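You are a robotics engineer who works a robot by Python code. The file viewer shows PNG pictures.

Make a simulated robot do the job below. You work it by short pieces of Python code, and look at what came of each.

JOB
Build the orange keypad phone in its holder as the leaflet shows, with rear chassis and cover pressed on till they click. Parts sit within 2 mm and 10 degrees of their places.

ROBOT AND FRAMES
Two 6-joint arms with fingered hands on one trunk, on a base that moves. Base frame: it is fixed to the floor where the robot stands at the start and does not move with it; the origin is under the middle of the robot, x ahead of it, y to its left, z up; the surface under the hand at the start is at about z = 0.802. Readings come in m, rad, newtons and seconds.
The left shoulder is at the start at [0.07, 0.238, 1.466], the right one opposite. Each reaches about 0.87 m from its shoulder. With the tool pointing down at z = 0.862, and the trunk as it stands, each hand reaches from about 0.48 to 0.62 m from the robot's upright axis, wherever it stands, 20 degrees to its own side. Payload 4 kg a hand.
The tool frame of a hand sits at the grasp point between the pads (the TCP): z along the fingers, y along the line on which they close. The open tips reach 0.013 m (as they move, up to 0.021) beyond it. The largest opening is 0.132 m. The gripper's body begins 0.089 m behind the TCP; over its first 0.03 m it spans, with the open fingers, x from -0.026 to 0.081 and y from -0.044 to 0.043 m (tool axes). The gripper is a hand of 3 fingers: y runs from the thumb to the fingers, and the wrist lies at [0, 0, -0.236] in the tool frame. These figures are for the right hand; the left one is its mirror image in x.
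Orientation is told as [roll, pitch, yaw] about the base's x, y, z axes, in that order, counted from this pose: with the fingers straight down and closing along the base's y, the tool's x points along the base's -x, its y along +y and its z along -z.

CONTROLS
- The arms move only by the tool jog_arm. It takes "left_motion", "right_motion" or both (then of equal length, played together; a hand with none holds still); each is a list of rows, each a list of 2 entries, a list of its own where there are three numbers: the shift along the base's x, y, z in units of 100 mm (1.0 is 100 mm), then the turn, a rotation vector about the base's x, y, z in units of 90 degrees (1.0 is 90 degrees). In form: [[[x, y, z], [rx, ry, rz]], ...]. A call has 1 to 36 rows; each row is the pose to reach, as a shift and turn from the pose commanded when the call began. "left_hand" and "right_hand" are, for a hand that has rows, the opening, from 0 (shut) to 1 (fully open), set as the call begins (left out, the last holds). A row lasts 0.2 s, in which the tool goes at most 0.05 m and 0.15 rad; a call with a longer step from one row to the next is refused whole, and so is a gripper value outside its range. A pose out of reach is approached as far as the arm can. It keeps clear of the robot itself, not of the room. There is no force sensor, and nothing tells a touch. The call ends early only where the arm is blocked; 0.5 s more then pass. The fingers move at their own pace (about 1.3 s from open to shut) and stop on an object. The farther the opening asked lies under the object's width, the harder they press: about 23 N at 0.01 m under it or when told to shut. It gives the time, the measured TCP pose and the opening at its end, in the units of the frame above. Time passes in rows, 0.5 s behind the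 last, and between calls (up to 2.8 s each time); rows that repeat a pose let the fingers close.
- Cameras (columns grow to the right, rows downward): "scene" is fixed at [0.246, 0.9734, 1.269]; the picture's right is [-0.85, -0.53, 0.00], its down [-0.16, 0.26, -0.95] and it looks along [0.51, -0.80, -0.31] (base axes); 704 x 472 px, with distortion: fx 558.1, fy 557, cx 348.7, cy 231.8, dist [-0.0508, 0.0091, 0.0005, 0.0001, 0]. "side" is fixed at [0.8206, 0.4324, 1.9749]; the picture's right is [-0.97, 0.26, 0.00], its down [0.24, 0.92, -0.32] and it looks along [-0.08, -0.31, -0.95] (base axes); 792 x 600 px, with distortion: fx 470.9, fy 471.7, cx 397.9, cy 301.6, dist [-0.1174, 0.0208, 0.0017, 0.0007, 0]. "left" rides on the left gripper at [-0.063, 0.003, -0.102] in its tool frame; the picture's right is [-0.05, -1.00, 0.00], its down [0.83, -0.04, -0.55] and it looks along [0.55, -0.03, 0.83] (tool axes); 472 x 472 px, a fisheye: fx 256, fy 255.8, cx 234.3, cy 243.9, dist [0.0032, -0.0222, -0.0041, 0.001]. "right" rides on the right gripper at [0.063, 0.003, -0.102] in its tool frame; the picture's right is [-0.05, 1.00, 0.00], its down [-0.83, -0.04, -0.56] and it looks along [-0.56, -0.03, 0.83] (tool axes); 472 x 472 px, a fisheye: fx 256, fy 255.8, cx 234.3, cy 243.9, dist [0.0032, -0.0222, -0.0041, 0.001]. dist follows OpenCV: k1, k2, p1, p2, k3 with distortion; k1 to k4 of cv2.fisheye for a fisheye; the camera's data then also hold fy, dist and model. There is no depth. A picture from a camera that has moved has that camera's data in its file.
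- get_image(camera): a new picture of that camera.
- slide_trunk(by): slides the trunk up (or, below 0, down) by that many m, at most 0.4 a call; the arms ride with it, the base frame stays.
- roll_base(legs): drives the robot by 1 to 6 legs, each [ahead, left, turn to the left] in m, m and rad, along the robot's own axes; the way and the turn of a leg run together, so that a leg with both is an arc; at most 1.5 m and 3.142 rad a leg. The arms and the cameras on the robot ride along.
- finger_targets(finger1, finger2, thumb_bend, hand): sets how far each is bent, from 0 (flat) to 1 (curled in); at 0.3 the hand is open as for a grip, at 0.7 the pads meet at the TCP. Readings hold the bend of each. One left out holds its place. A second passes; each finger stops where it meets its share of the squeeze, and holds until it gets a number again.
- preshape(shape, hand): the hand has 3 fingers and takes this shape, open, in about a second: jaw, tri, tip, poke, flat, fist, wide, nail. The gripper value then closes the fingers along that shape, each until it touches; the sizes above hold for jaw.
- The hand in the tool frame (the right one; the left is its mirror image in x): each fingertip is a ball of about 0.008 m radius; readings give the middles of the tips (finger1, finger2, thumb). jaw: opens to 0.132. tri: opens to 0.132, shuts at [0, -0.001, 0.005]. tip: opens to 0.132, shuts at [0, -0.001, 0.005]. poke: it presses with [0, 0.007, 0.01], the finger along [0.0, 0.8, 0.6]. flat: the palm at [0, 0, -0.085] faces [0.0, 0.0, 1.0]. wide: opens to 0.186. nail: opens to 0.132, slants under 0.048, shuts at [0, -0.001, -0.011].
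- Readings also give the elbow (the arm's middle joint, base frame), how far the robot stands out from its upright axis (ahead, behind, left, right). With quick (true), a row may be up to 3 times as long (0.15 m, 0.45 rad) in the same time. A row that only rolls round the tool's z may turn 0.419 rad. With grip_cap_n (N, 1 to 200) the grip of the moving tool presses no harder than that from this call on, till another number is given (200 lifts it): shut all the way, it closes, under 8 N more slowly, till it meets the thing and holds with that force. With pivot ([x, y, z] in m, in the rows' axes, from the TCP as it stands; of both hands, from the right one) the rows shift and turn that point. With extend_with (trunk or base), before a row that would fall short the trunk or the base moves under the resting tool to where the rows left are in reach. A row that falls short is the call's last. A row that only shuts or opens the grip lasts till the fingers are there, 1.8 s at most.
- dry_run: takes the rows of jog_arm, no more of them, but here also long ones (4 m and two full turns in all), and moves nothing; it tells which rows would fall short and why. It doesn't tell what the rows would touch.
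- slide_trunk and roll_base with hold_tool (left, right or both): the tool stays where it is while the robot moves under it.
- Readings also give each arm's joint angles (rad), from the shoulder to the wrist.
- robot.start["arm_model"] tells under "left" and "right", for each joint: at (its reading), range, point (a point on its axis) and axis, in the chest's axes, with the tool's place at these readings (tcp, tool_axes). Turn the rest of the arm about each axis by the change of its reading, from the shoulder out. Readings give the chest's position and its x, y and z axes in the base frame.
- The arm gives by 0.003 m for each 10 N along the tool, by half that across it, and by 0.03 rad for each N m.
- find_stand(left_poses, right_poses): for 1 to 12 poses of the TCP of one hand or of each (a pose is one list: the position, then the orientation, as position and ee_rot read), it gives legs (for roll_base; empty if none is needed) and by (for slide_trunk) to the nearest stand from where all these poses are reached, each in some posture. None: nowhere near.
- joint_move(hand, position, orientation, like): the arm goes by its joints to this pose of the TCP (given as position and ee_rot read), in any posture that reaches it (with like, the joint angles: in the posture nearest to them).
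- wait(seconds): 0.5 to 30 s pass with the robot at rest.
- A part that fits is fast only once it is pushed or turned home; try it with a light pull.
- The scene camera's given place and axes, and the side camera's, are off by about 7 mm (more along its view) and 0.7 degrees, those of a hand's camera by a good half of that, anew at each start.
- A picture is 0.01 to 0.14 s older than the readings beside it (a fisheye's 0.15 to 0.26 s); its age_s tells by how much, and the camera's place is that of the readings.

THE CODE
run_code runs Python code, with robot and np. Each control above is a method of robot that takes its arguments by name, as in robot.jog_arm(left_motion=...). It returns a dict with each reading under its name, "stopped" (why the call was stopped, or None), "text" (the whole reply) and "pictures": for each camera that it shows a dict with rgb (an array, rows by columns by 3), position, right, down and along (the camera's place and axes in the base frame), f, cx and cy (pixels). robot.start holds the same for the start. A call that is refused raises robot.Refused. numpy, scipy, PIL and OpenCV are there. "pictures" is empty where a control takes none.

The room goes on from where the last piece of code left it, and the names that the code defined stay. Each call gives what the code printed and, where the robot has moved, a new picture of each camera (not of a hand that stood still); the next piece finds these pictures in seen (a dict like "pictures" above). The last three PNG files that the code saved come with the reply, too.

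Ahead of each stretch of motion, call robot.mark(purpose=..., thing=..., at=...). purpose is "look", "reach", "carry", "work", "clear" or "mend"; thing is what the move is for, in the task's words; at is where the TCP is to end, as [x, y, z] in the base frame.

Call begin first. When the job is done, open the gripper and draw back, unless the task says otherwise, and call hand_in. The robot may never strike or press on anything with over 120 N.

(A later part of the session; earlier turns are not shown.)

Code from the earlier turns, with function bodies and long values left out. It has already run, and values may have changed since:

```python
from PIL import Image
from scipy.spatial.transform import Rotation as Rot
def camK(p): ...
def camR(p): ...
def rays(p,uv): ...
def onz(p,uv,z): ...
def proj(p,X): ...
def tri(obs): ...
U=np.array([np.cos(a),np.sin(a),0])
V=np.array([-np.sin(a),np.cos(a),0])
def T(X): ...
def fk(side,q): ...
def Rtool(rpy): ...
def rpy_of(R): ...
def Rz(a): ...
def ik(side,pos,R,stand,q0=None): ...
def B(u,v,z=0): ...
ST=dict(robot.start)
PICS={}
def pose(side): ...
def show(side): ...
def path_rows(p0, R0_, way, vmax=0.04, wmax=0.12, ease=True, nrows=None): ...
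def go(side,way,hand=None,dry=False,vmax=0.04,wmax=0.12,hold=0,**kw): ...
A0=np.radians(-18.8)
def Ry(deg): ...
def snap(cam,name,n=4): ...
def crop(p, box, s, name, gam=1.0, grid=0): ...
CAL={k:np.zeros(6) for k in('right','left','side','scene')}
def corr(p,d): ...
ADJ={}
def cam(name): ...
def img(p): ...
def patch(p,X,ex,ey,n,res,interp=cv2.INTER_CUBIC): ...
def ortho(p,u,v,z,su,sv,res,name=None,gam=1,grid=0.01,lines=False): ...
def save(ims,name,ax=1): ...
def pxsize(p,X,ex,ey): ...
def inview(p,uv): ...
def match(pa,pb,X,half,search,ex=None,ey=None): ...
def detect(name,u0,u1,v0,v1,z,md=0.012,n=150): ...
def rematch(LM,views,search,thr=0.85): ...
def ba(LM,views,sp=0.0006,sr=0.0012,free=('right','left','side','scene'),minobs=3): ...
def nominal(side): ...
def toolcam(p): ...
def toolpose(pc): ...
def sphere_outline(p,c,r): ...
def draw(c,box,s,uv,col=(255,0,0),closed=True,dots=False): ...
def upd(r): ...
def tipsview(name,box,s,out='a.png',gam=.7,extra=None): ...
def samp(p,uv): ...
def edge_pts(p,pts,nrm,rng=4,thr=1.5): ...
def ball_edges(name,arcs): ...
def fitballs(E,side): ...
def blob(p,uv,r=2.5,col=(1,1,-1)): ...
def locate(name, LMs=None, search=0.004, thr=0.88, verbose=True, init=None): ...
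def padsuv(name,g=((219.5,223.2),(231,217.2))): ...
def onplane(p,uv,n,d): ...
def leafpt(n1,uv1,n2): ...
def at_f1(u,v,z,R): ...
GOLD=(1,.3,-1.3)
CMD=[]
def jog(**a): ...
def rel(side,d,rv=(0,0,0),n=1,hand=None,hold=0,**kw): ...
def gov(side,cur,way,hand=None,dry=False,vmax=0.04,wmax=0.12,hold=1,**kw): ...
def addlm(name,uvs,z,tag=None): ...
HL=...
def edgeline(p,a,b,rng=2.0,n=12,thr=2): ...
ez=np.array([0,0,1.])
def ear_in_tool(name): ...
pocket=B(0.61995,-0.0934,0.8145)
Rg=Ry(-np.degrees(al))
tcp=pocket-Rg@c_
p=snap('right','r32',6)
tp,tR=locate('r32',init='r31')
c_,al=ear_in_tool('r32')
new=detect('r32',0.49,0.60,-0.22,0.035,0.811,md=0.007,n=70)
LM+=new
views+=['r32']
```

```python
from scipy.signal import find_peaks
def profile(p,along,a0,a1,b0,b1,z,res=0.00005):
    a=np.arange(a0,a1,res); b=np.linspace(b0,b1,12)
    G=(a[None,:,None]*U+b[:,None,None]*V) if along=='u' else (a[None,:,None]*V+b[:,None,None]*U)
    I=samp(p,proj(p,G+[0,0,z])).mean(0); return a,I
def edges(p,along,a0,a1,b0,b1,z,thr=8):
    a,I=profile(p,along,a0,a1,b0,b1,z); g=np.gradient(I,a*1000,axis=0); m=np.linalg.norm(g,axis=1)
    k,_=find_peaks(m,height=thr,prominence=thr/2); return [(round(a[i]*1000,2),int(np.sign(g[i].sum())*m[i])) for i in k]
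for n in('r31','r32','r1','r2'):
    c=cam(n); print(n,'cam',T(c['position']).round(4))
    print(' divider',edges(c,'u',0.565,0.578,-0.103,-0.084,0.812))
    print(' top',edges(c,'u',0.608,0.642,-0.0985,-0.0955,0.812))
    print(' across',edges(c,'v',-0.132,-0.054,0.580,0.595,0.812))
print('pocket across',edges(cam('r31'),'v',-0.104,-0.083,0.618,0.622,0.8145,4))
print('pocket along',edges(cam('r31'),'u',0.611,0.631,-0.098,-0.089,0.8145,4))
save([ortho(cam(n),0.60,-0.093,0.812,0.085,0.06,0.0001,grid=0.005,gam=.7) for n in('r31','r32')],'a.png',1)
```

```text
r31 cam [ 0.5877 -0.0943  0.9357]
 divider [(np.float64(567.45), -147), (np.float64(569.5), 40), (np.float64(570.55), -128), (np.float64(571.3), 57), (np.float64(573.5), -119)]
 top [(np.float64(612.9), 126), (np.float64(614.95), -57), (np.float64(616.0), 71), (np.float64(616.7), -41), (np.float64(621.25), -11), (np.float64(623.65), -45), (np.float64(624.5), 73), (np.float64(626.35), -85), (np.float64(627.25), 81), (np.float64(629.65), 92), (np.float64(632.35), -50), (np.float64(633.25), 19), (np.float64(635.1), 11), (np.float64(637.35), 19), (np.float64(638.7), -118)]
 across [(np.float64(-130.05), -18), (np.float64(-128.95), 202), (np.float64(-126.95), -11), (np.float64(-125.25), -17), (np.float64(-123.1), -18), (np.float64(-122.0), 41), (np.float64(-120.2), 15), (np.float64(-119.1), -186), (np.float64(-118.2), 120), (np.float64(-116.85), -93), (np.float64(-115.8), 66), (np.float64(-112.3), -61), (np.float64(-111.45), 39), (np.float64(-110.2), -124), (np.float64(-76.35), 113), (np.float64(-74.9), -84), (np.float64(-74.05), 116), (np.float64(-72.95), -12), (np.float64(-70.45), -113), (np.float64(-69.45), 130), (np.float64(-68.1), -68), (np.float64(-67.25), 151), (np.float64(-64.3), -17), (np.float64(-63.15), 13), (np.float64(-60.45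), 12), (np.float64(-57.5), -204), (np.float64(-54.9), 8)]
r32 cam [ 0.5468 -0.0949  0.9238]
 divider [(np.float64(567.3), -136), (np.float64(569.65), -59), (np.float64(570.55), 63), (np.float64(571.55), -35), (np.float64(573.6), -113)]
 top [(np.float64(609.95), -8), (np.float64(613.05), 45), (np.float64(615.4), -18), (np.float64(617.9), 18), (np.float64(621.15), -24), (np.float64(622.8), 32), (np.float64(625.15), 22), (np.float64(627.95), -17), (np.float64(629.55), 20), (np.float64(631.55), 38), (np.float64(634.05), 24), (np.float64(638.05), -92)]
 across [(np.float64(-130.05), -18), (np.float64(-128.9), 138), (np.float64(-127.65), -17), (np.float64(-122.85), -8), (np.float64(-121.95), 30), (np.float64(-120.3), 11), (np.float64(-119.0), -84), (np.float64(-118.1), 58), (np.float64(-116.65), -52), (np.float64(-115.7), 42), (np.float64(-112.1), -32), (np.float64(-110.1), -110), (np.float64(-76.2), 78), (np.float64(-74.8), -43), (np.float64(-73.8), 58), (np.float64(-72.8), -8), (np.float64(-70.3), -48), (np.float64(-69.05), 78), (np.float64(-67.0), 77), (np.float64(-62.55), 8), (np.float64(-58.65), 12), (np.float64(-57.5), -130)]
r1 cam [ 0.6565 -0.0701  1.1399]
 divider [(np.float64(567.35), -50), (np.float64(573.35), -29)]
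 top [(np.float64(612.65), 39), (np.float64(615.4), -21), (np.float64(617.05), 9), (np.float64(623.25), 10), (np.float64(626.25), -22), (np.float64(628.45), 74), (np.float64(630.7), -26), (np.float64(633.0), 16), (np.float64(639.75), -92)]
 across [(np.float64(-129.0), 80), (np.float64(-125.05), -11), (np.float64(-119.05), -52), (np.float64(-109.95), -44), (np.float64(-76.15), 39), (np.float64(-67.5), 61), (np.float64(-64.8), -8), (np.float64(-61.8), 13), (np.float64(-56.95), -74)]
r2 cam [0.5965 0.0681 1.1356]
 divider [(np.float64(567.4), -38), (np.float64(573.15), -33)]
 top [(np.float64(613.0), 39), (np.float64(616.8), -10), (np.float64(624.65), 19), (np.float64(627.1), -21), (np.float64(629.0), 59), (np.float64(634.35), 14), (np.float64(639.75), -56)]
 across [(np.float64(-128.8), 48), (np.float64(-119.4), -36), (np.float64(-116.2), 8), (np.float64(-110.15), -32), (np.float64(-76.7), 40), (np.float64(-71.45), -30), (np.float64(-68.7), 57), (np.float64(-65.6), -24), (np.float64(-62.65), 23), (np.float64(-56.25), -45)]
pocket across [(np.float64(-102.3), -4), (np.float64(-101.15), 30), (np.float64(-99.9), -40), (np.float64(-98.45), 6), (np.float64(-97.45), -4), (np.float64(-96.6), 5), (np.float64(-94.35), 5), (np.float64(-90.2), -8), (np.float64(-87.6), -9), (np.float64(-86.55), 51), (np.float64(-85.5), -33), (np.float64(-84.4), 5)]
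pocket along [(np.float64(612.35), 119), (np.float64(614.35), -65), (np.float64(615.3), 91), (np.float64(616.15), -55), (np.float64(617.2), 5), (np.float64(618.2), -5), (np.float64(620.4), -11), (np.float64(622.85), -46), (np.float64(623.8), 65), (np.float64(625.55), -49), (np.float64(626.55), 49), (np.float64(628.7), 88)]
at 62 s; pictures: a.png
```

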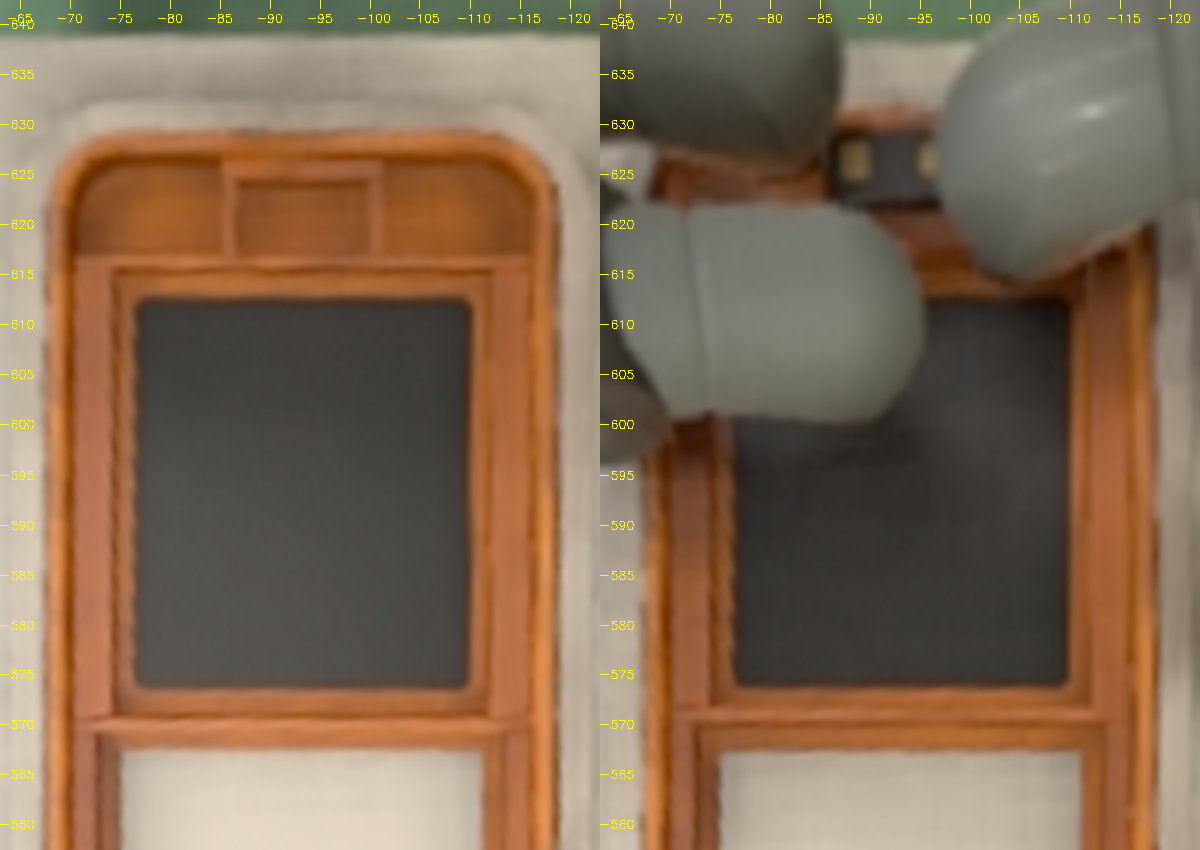

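```python
cE=np.array([-0.00585,0.00005,-0.00515]); pocket=B(0.6199,-0.0932,0)
tp,tR=toolpose(cam('r32')); now=tp+tR@cE; print(T(now)*1000)
d=pocket-now; d[2]=0.8150-tp[2]
rel('right',d,(0,0,np.radians(-0.6)),n=2,hold=3)
p=snap('right','r33',6); tp,tR=locate('r33',init='r32'); print('ear at',T(tp+tR@cE)*1000,blob(p,(233.8,253.7),4,GOLD))
```

```text
[618.2268 -92.7117 823.5865]
right pos [ 0.5531 -0.2851  0.8175] T [ 0.6155 -0.0916  0.8175] rpy [  0.1  -0.1 -11.7] w 0.0047 q [-0.063, 0.218, 0.0, 1.407, 0.223, -1.344, -1.405] base [0.1684, 0.0356, 0.0] chest 1.4653 t 63.0
r33 n 98 med 0.25 adj [-0.0008 -0.0013  0.0006 -0.0027  0.001   0.0019] tool T [ 0.6155 -0.0951  0.815 ] rpy [ -0.1    0.09 -11.64]
ear at [621.27   -94.2806 820.1868] [233.5617 253.6239]
at 63 s; pictures: scene, right, side
```

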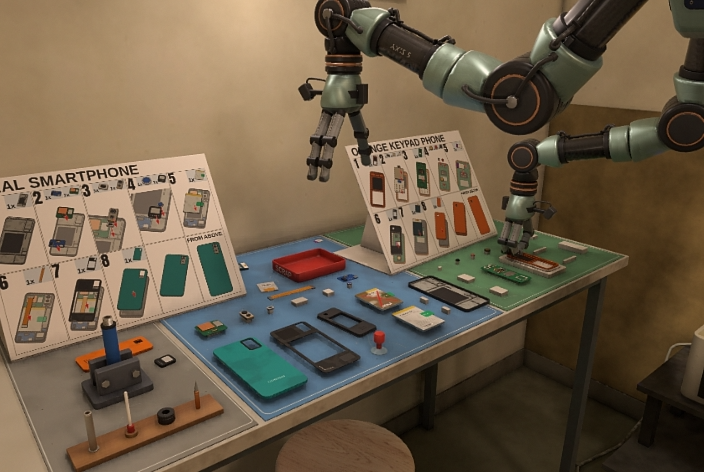

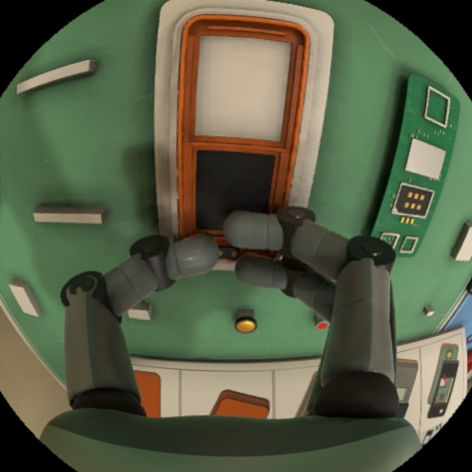

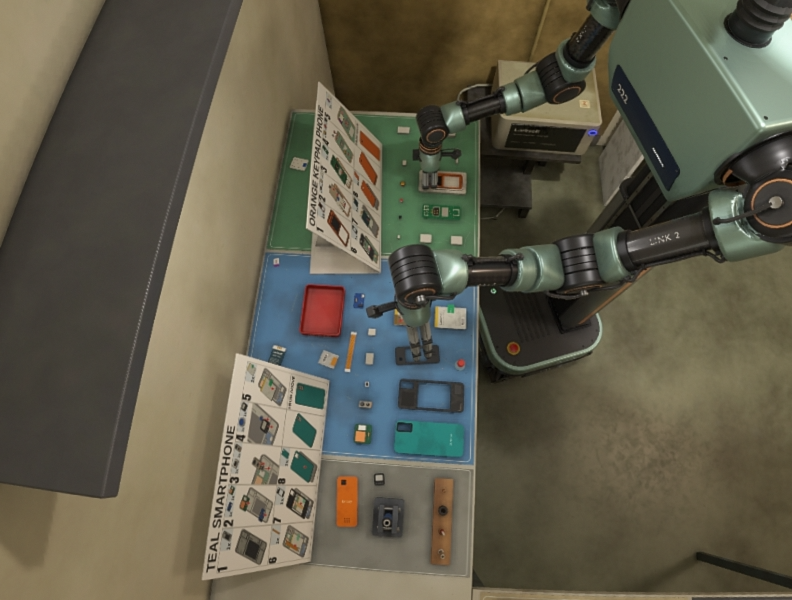

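```python
def standof(st): 
    c=st['chest position']; a=st['chest axes'][0]; return (c[0]-0.002,c[1],np.arctan2(a[1],a[0]),1.466)
SD=standof(ST)
def qof(p,R,q0): return ik('right',p,R,SD,q0)[0]
def analyse(n0,n1,d,rv=(0,0,0)):
    p0,R0_=toolpose(cam(n0)); p1,R1=toolpose(cam(n1)); q0=qof(p0,R0_,PICS[n0]['st']['right_joint angles'])
    qc=qof(p0+d,Rot.from_rotvec(rv).as_matrix()@R0_,q0); q1=qof(p1,R1,q0); i=[0,1,3,4,5,6]
    print(n0,n1,'cmd',(T(d)*1e3).round(1),'got',(T(p1-p0)*1e3).round(1),'\n    dq cmd',((qc-q0)[i]*1e3).round(1),'\n    err   ',((q1-qc)[i]*1e3).round(1),'  read',((np.array(PICS[n1]['st']['right_joint angles'])-PICS[n0]['st']['right_joint angles'])[i]*1e3).round(0))
for n in('r5','r6','r7','r18','r19','r20','r25','r26','r28','r29','r30'): locate(n,verbose=False)
R26=toolpose(cam('r26'))[1]; R5=toolpose(cam('r5'))[1]
analyse('r5','r6',R5@np.array([-0.0003,-0.0006,0.0008]))
analyse('r6','r8',np.array([0,0,0.002]))
analyse('r18','r19',B(-0.020,0.0015,0.0007)); analyse('r19','r20',B(-0.0205,0,0))
analyse('r26','r27',R26@np.array([0.0015,-0.0004,0.0104]))
analyse('r27','r30',np.array([0,0,0.0045]))
row=CMD[-2][2][-1]; analyse('r31','r32',np.array(row[0])*.1,np.array(row[1])*np.pi/2)
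row=CMD[-1][2][-1]; analyse('r32','r33',np.array(row[0])*.1,np.array(row[1])*np.pi/2)
```

```text
r5 r6 cmd [ 0.  -0.7 -0.8] got [-0.4 -0.9 -0.9] 
    dq cmd [ 0.5  1.3 -3.3  1.1  2.9 -0.6] 
    err    [-5.7  1.3  8.8  4.6  0.3  3.3]   read [ 2.  2. -3.  2.  2. -2.]
r6 r8 cmd [0. 0. 2.] got [ 0.5 -0.3  1.6] 
    dq cmd [-4.4 -0.6 13.7 -0.4 -9.3 -1. ] 
    err    [ 3.5  1.  -6.6  0.7  2.1  0.2]   read [-2.  0. 10.  0. -9.  0.]
r18 r19 cmd [-20.    1.5   0.7] got [-19.4   1.8   1. ] 
    dq cmd [-78.  -18.8 113.7 -19.9 -36.4   3.2] 
    err    [ 2.4 -0.1 -2.2 -0.1 -0.4  2.5]   read [-75. -19. 106. -21. -33.   3.]
r19 r20 cmd [-20.5   0.    0. ] got [-19.7  -0.4  -0.6] 
    dq cmd [-74.  -18.   99.4 -19.4 -25.9   0.1] 
    err    [ 2.7  1.4 -5.5  1.1  3.3  0.2]   read [-67. -17.  86. -17. -21.   0.]
r26 r27 cmd [ -1.6  -0.2 -10.4] got [ -0.2  -0.3 -10.6] 
    dq cmd [ 13.4   2.8 -54.8   1.4  41.2   6. ] 
    err    [ 6.2  1.5 -9.4  1.7  2.5  0.4]   read [ 17.   4. -59.   1.  43.   7.]
r27 r30 cmd [0.  0.  4.5] got [-0.6  0.5  4.2] 
    dq cmd [ -9.   -1.7  28.3  -1.1 -19.3  -2.8] 
    err    [-1.5 -1.2  1.  -1.2  1.1  0.6]   read [ -9.  -2.  26.  -1. -19.  -4.]
r31 r32 cmd [-39.3  -0.2 -12. ] got [-41.3   0.3 -12.1] 
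    dq cmd [-111.8  -15.8   90.6  -16.    21.6    2.3] 
    err    [-4.7 -2.5  5.1 -3.8 -1.3  5.2]   read [-115.  -19.   91.  -19.   25.    6.]
r32 r33 cmd [ 1.7 -0.5 -3.4] got [ 3.  -1.5 -3.4] 
    dq cmd [  8.5  -0.9 -20.6  -0.2  11.6   6. ] 
    err    [ 3.1  3.2 -4.1  4.   1.2 -2.7]   read [ 12.   3. -24.   3.  12.   3.]
at 63 s; pictures: none, as the robot has not moved
```

```python
tp,tR=toolpose(cam('r33')); now=tp+tR@cE
d=(pocket-now)*0.8; d[2]=-0.0006
rel('right',d,n=1,hold=2)
p=snap('right','r34',6); tp,tR=locate('r34',init='r33'); print('ear at',T(tp+tR@cE)*1000,blob(p,(233.8,253.7),4,GOLD))
analyse('r33','r34',d)
```

```text
right pos [ 0.5524 -0.2851  0.8157] T [ 0.6148 -0.0919  0.8157] rpy [  0.1  -0.1 -11.7] w 0.0048 q [-0.063, 0.215, 0.0, 1.405, 0.22, -1.342, -1.405] base [0.1684, 0.0356, 0.0] chest 1.4653 t 63.7
r34 n 99 med 0.24 adj [-0.0022  0.0005  0.0015 -0.0029 -0.0001  0.0019] tool T [ 0.615  -0.0944  0.8145] rpy [ -0.03   0.18 -11.54]
ear at [620.8404 -93.6536 819.6609] [232.7918 254.0308]
r33 r34 cmd [-1.1  0.9 -0.6] got [-0.4  0.6 -0.5] 
    dq cmd [-2.  -2.8  1.  -2.8  1.2  0.7] 
    err    [ 2.9  1.4 -3.3  3.  -1.2 -3.1]   read [ 0. -3. -2. -3.  2.  0.]
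at 64 s; pictures: scene, side
```

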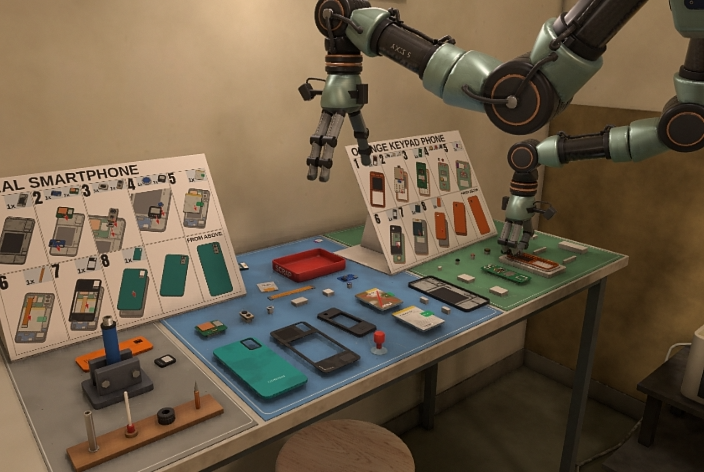

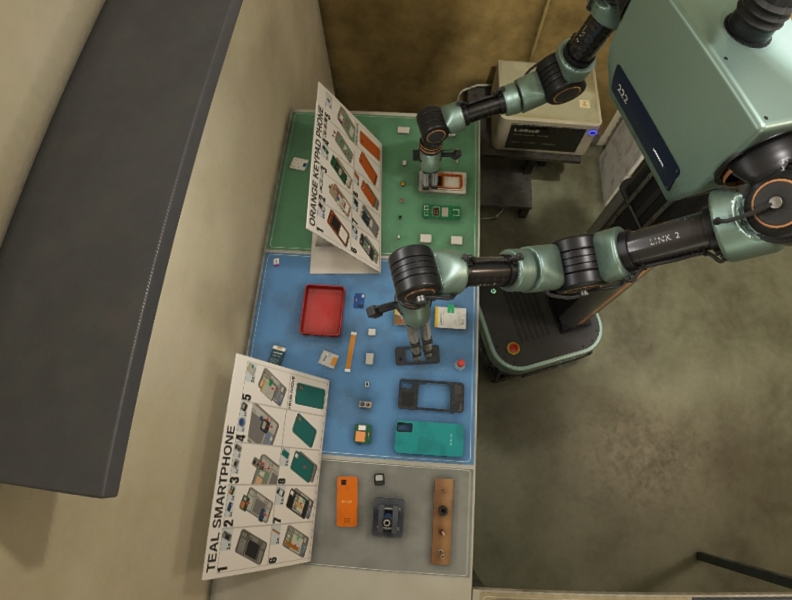

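```python
crop(PICS['r34'],(180,205,280,285),12,'a.png',gam=.6,grid=5)
rel('right',B(-0.0005,0.0003,0.0007),n=1,hold=2)
p=snap('right','r35',6); tp,tR=locate('r35',init='r34'); uv=blob(p,(233.5,253.7),4,GOLD)
def cEnow(uv): return cE+(onplane(toolcam(p),[uv],ez,-0.00515)[0]-onplane(toolcam(p),[(233.65,253.65)],ez,-0.00515)[0])
print('ear at',T(tp+tR@cEnow(uv))*1000,uv)
crop(PICS['r35'],(180,205,280,285),12,'b.png',gam=.6,grid=5)
```

```text
right pos [ 0.5521 -0.2836  0.8165] T [ 0.614  -0.0905  0.8165] rpy [  0.1   0.  -11.7] w 0.0047 q [-0.065, 0.213, 0.0, 1.408, 0.218, -1.344, -1.403] base [0.1684, 0.0356, 0.0] chest 1.4653 t 65.2
r35 n 98 med 0.2 adj [-0.0016 -0.0008  0.0023 -0.0023  0.0027  0.0024] tool T [ 0.6136 -0.0935  0.8146] rpy [ -0.14   0.17 -11.63]
ear at [619.6199 -93.0189 819.7364] [232.9683 253.8946]
at 65 s; pictures: scene, side, a.png, b.png
```

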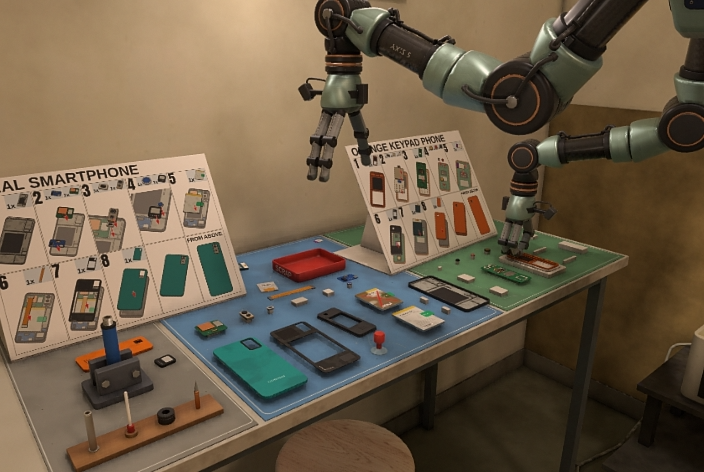

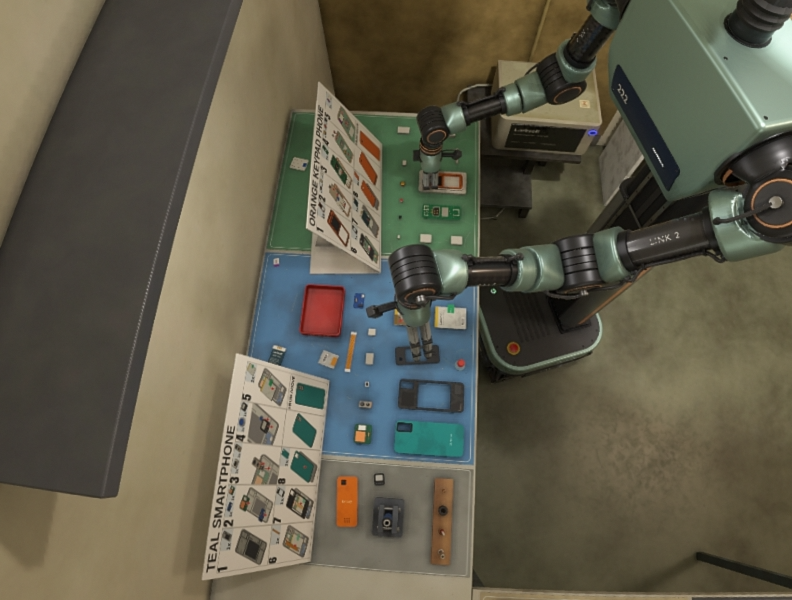

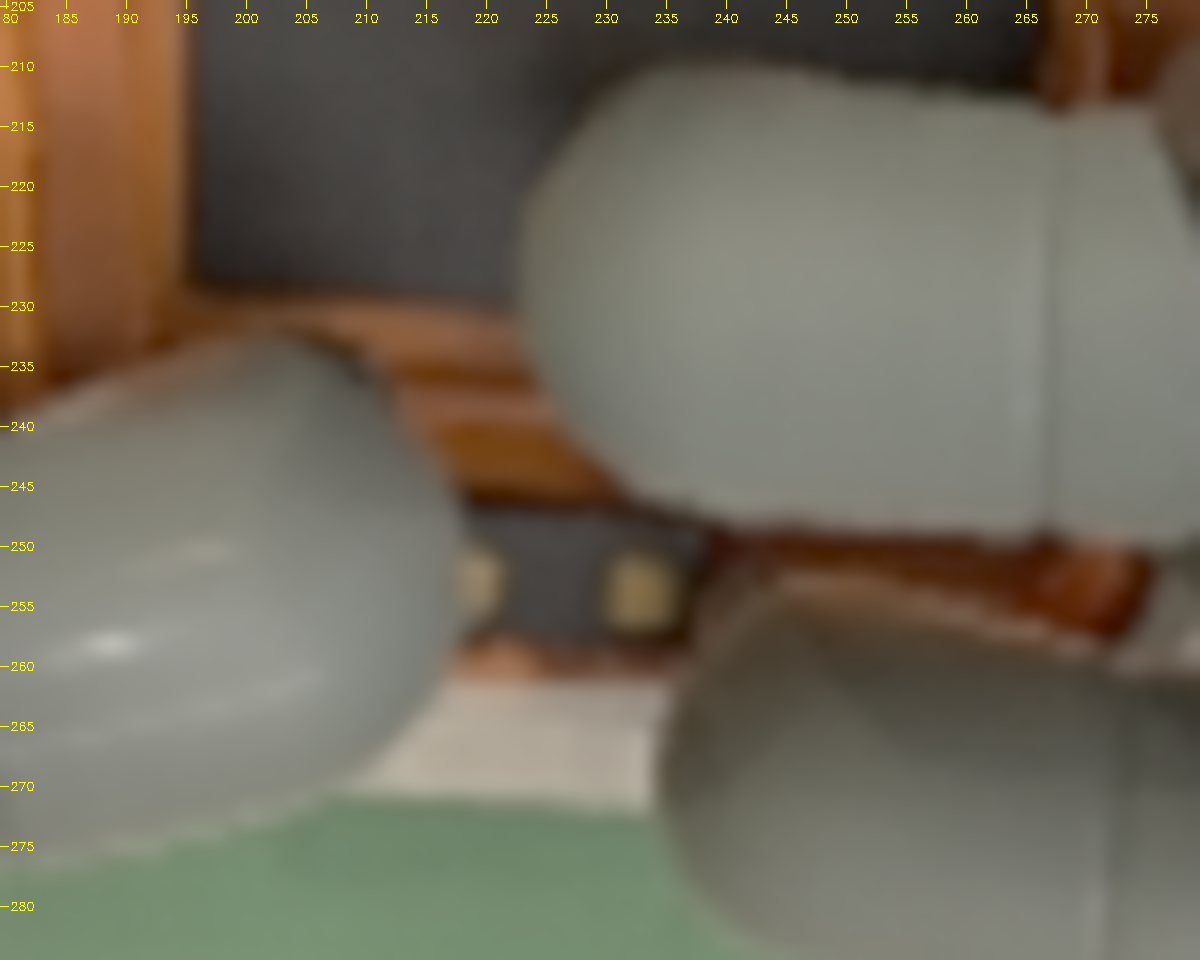

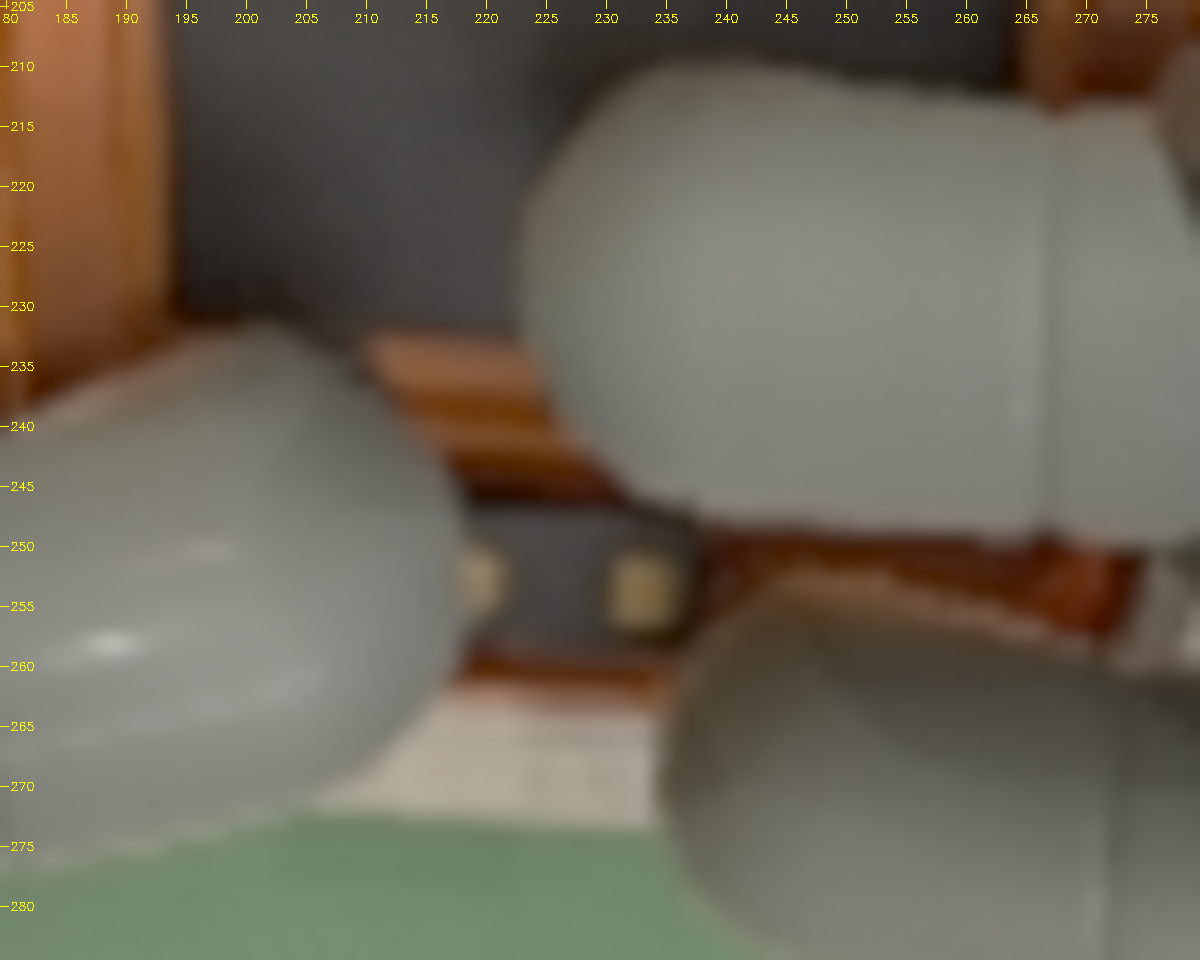

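```python
rel('right',[0,0,0],hand=0.10,hold=1)
p=snap('right','r36',6); tp,tR=locate('r36',init='r35')
crop(PICS['r36'],(180,205,280,285),12,'a.png',gam=.55,grid=5)
ortho(cam('r36'),0.618,-0.093,0.8146,0.03,0.04,0.00005,'b.png',gam=.55,grid=0.002)
```

```text
right pos [ 0.5524 -0.2832  0.8165] T [ 0.6142 -0.0901  0.8165] rpy [  0.1   0.  -11.7] w 0.0124 q [-0.065, 0.211, 0.0, 1.408, 0.216, -1.346, -1.403] base [0.1684, 0.0356, 0.0] chest 1.4653 t 66.3
r36 n 92 med 0.25 adj [-0.0014 -0.0008  0.0023 -0.002   0.0036  0.0024] tool T [ 0.6139 -0.0929  0.8146] rpy [ -0.18   0.16 -11.66]
at 66 s; pictures: scene, right, side, a.png, b.png
```

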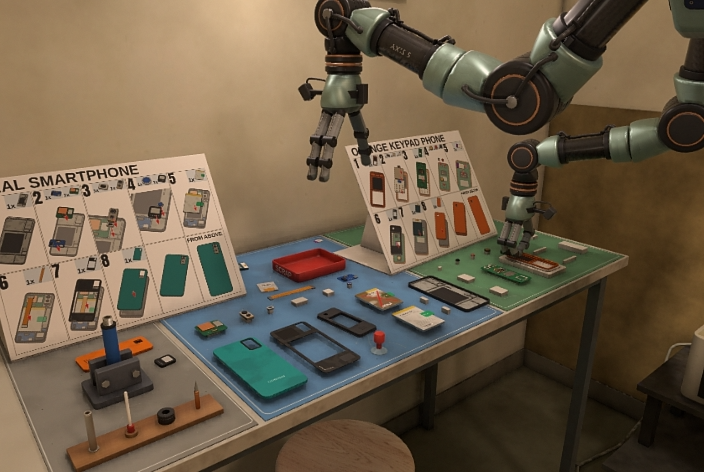

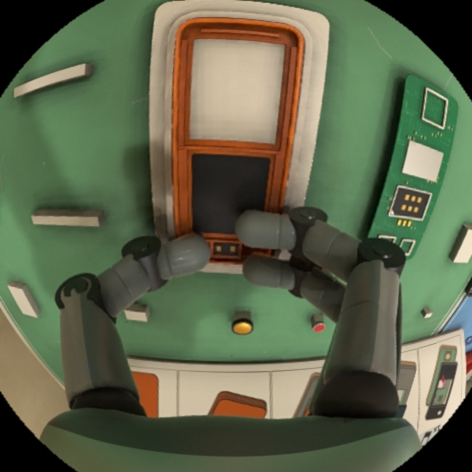

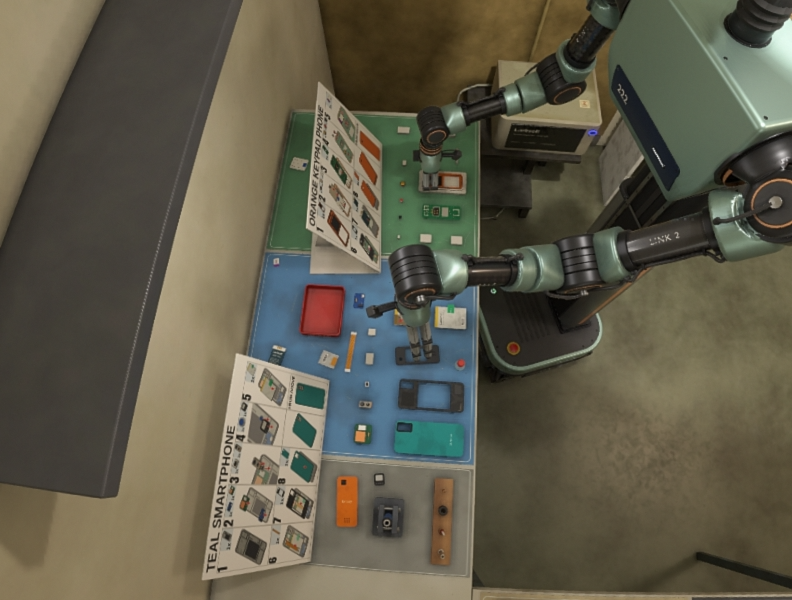

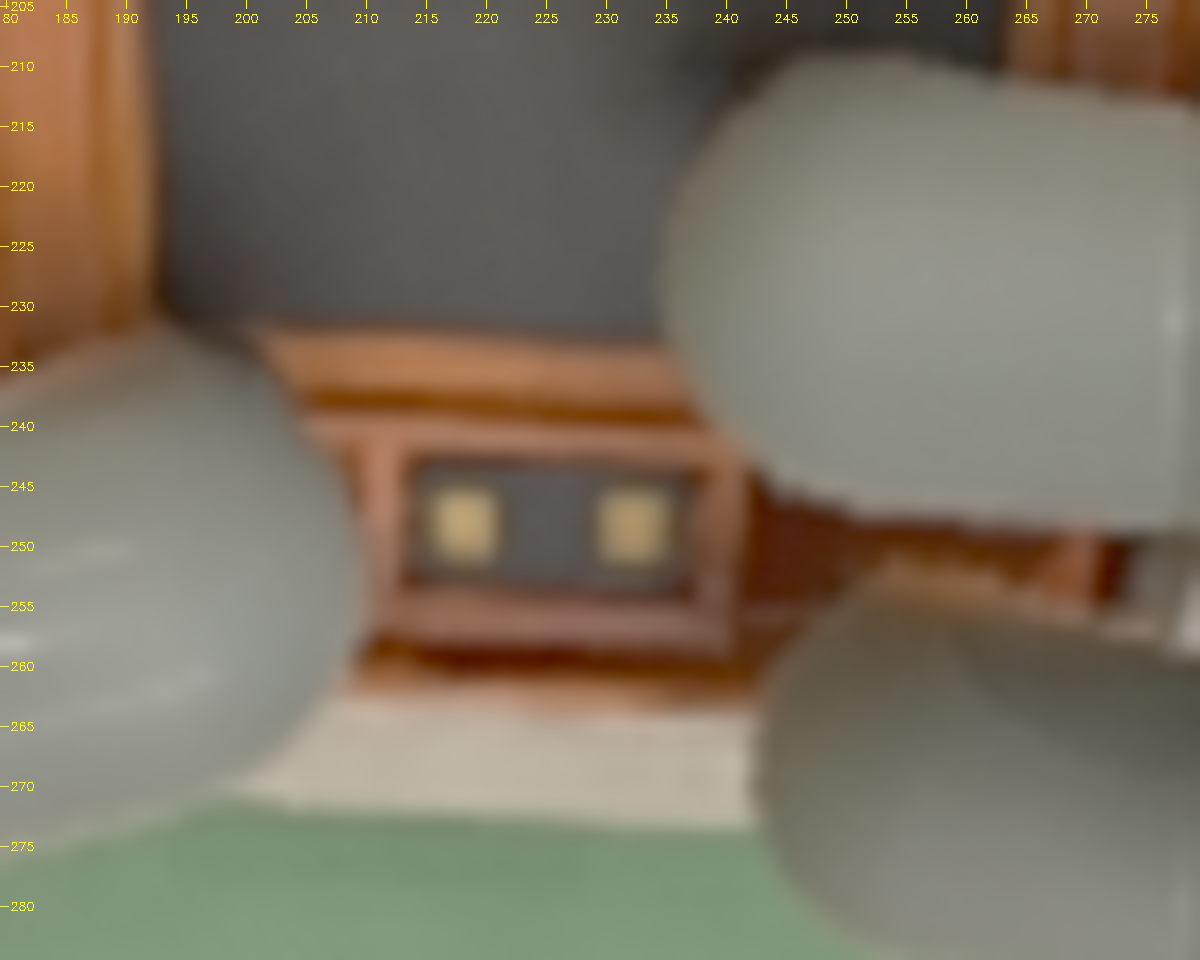

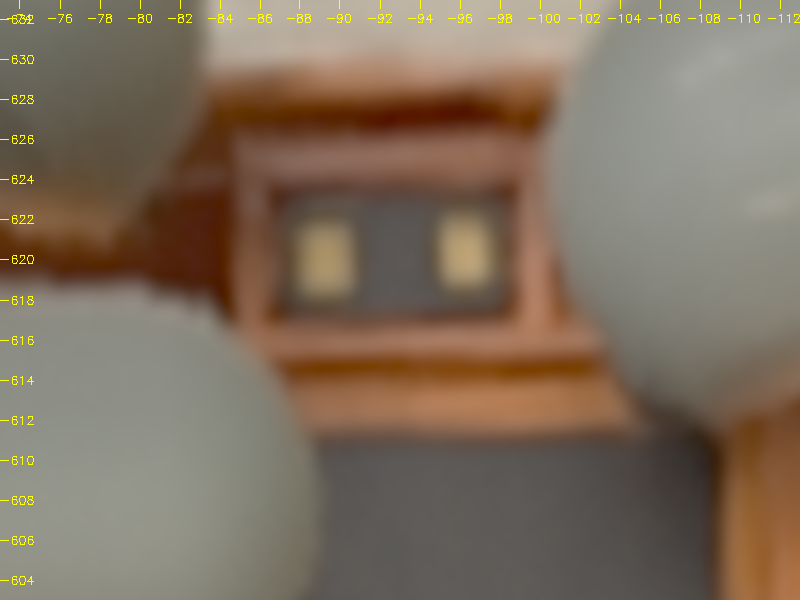

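```python
PICS['s36']=snap('side','s36',8); snap('scene','c36',8); snap('left','l36',6)
save([ortho(cam('s36'),0.90,0.40,0.802,0.30,0.30,0.0004,grid=0.02),ortho(cam('c36'),0.90,0.40,0.802,0.30,0.30,0.0004,grid=0.02)],'a.png')
save([ortho(cam('s36'),0.98,-0.13,0.802,0.2,0.26,0.0004,grid=0.02),ortho(cam('s36'),0.98,0.19,0.802,0.2,0.26,0.0004,grid=0.02)],'b.png')
save([ortho(cam('l36'),0.72,0.44,0.803,0.32,0.24,0.0004,grid=0.02),ortho(cam('s36'),0.72,0.74,0.803,0.32,0.26,0.0004,grid=0.02)],'c.png')
C=cam('c36'); S=cam('s36')
for n,o in dict(leafTL=[(C,(335+61/6,125+126/6)),(S,(290+80/5,70+792/5))],leafTR=[(C,(460.5,130.5)),(S,(318.4,81.6))],
  leafBR=[(C,(335+975/6,125+652/6)),(S,(290+461/5,70+368/5))],tealTR=[(C,(818/4,140+53/4)),(S,(236,354))],tealBR=[(C,(985/4,140+615/4)),(S,(240+448/5,240+700/5))],
  tblFR=[(C,(628,257)),(S,(480,117))]).items():
    X,e=tri(o); print(n,T(X),e)
print('wall/table back',T(onz(S,[(291,110),(264,250),(247,350)],0.80)))
print('leg',T(onz(C,[(380+622/3,860/3),(380+676/3,845/3)],0.735)),'stool',T(onz(C,[(276,460),(414,455),(345,420)],0.45)))
```

```text
leafTL [0.8777 0.213  1.0651] [array([-0.7,  0.2]), array([ 0.4, -0.6])]
leafTR [ 0.9067 -0.2125  1.062 ] [array([-1.4,  0.5]), array([ 1. , -1.1])]
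leafBR [ 0.7568 -0.2191  0.8043] [array([ 0.2, -0.1]), array([-0.1,  0.2])]
tealTR [0.9831 0.5003 1.0652] [array([-1. ,  0.1]), array([ 0.5, -0.8])]
tealBR [0.832  0.4997 0.8035] [array([ 0.2, -0. ]), array([-0.1,  0.1])]
tblFR [ 0.4601 -0.349   0.7949] [array([ 0.6, -0.2]), array([-0.4,  0.3])]
wall/table back [[ 1.0583 -0.3409  0.8   ]
 [ 1.0581  0.1522  0.8   ]
 [ 1.0571  0.4373  0.8   ]]
leg [[ 0.4961 -0.2308  0.735 ]
 [ 0.4836 -0.2953  0.735 ]] stool [[0.749  0.4977 0.45  ]
 [0.5782 0.2604 0.45  ]
 [0.7635 0.2996 0.45  ]]
at 66 s; pictures: a.png, b.png, c.png
```

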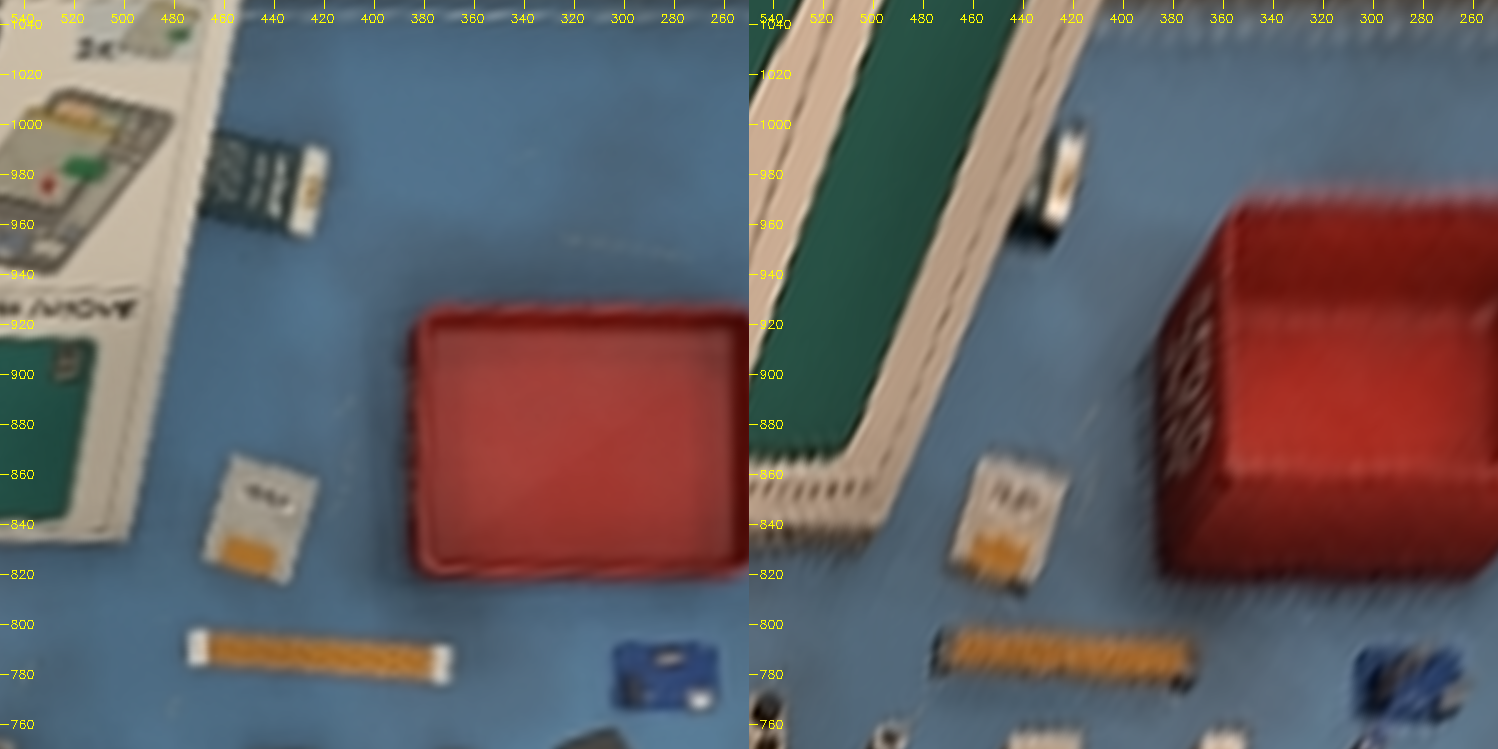

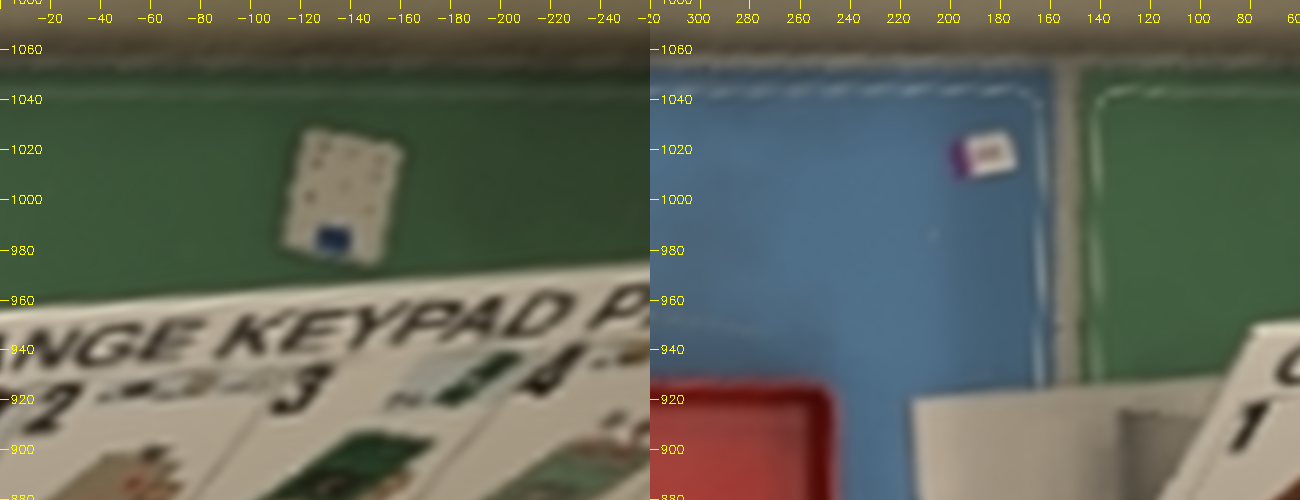

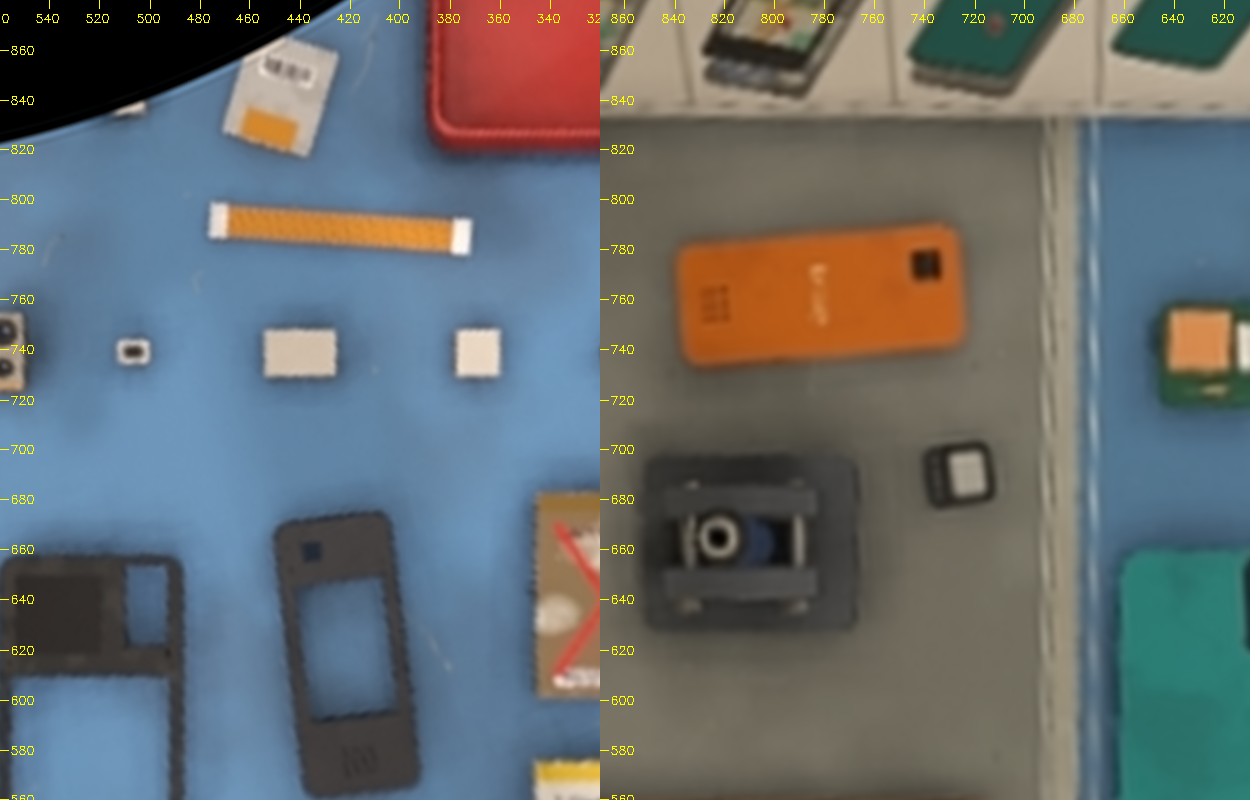

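```python
old=CAL['left'].copy()
E=ball_edges('l36',{0:(-110,30),1:(-60,30),2:(185,290)})+ball_edges('start_left',{0:(-110,30),1:(-60,30),2:(185,290)})+ball_edges('l3',{0:(-110,30),1:(-60,30),2:(185,290)})
fitballs(E,'left'); print(old,CAL['left'])
for n in('start_left','l3'): ADJ[n][:3]-=CAL['left'][:3]-old[:3]
tipsview('l36',(40,170,420,290),4)
def standT(u,v,hdeg,zc): p=B(u,v); return (p[0],p[1],A0+np.radians(hdeg),zc)
for nm,sd,tg in (('L1',standT(0.16,0.24,-38,1.366),[(B(0.841,0.445,0.797),-106),(B(0.841,0.445,0.90),-106),(B(0.7,0.4,0.93),-100)]),
                 ('WL',standT(0.15,-0.04,-38,1.366),[(B(0.593,-0.093,0.812),-90),(B(0.593,-0.093,0.90),-90),(B(0.571,-0.093,0.83),0),(B(0.571,-0.093,0.90),0)])):
    for p_,y_ in tg:
        q,e,pts=ik('left',p_,Ry(y_),sd); print(nm,T(p_),y_,q.round(2),round(e,4),T(pts[3]).round(2))
```

```text
l36 0 34 0.99 [-0.06  0.22 -0.04]
l36 1 23 0.25 [ 0.03 -0.31  0.06]
l36 2 24 0.84 [-0.02  0.16  0.08]
start_left 0 35 0.3 [-0.03  0.22 -0.07]
start_left 1 23 0.2 [ 0.08 -0.57  0.03]
start_left 2 25 1.33 [ 0.05 -2.42 -0.3 ]
l3 0 34 0.99 [-0.07  0.2  -0.04]
l3 1 23 0.19 [ 0.01 -0.3   0.08]
l3 2 24 0.82 [0.01 0.08 0.04]
[ 0.0023  0.0007 -0.0019  0.008   0.0087]
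[ 0.0021  0.0005  0.001  -0.0055  0.0027  0.0044] [ 0.0023  0.0007 -0.0019 -0.0055  0.0027  0.0044]
L1 [0.841 0.445 0.797] -106 [ 0.18  0.72  0.    0.99  0.74 -1.31  0.  ] 0.0 [0.55 0.51 1.14]
L1 [0.841 0.445 0.9  ] -106 [ 0.05  0.94  0.    1.34  0.95 -1.49  0.2 ] 0.0 [0.55 0.57 1.18]
L1 [0.7  0.4  0.93] -100 [-0.66  1.57  0.    1.99  1.27 -0.99  1.  ] 0.0022 [0.58 0.62 1.35]
WL [ 0.593 -0.093  0.812] -90 [-0.11 -0.03  0.    1.78 -0.03 -1.68  0.66] 0.0 [0.34 0.1  1.04]
WL [ 0.593 -0.093  0.9  ] -90 [-0.06 -0.04  0.    2.02 -0.04 -1.96  0.65] 0.0 [0.35 0.09 1.04]
WL [ 0.571 -0.093  0.83 ] 0 [-0.16 -0.08  0.    1.88 -0.08 -1.73  2.21] 0.0 [0.32 0.1  1.05]
WL [ 0.571 -0.093  0.9  ] 0 [-0.12 -0.11  0.    2.07 -0.12 -1.95  2.18] 0.0 [0.32 0.08 1.05]
at 66 s; pictures: a.png
```

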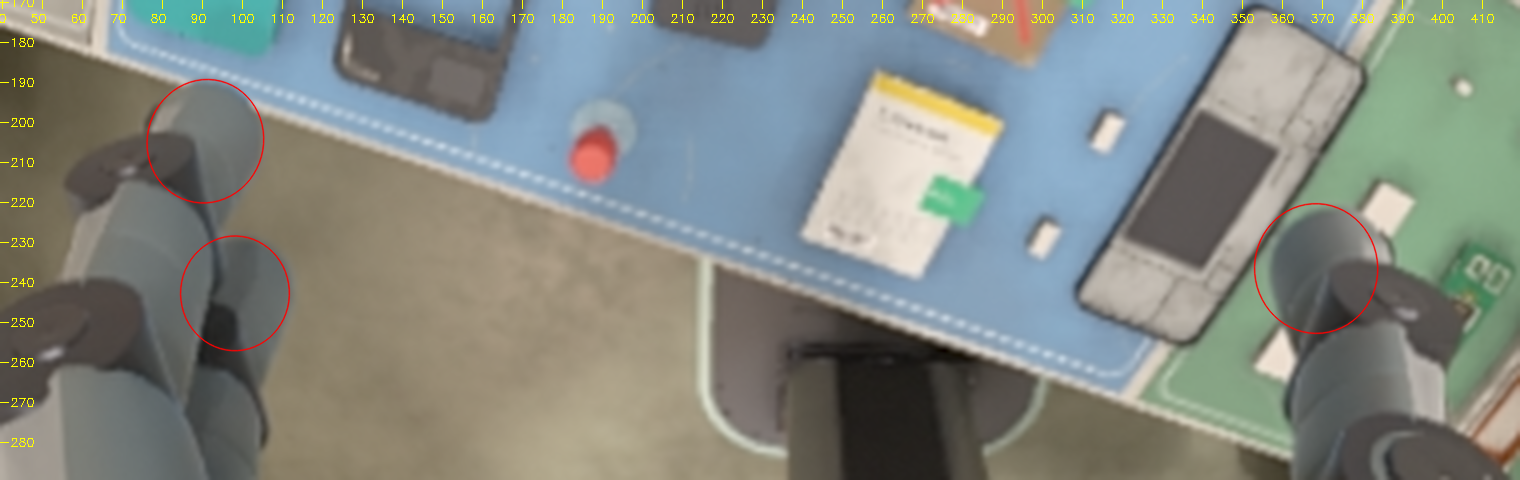

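```python
Image.fromarray(PICS['s36']['rgb'].astype(np.uint8)).resize((1584,1200),Image.LANCZOS).save('a.png')
Image.fromarray(PICS['c36']['rgb'].astype(np.uint8)).resize((1408,944),Image.LANCZOS).save('b.png')
Image.fromarray(PICS['l36']['rgb'].astype(np.uint8)).resize((1180,1180),Image.LANCZOS).save('c.png')
```

```text
at 66 s; pictures: a.png, b.png, c.png
```

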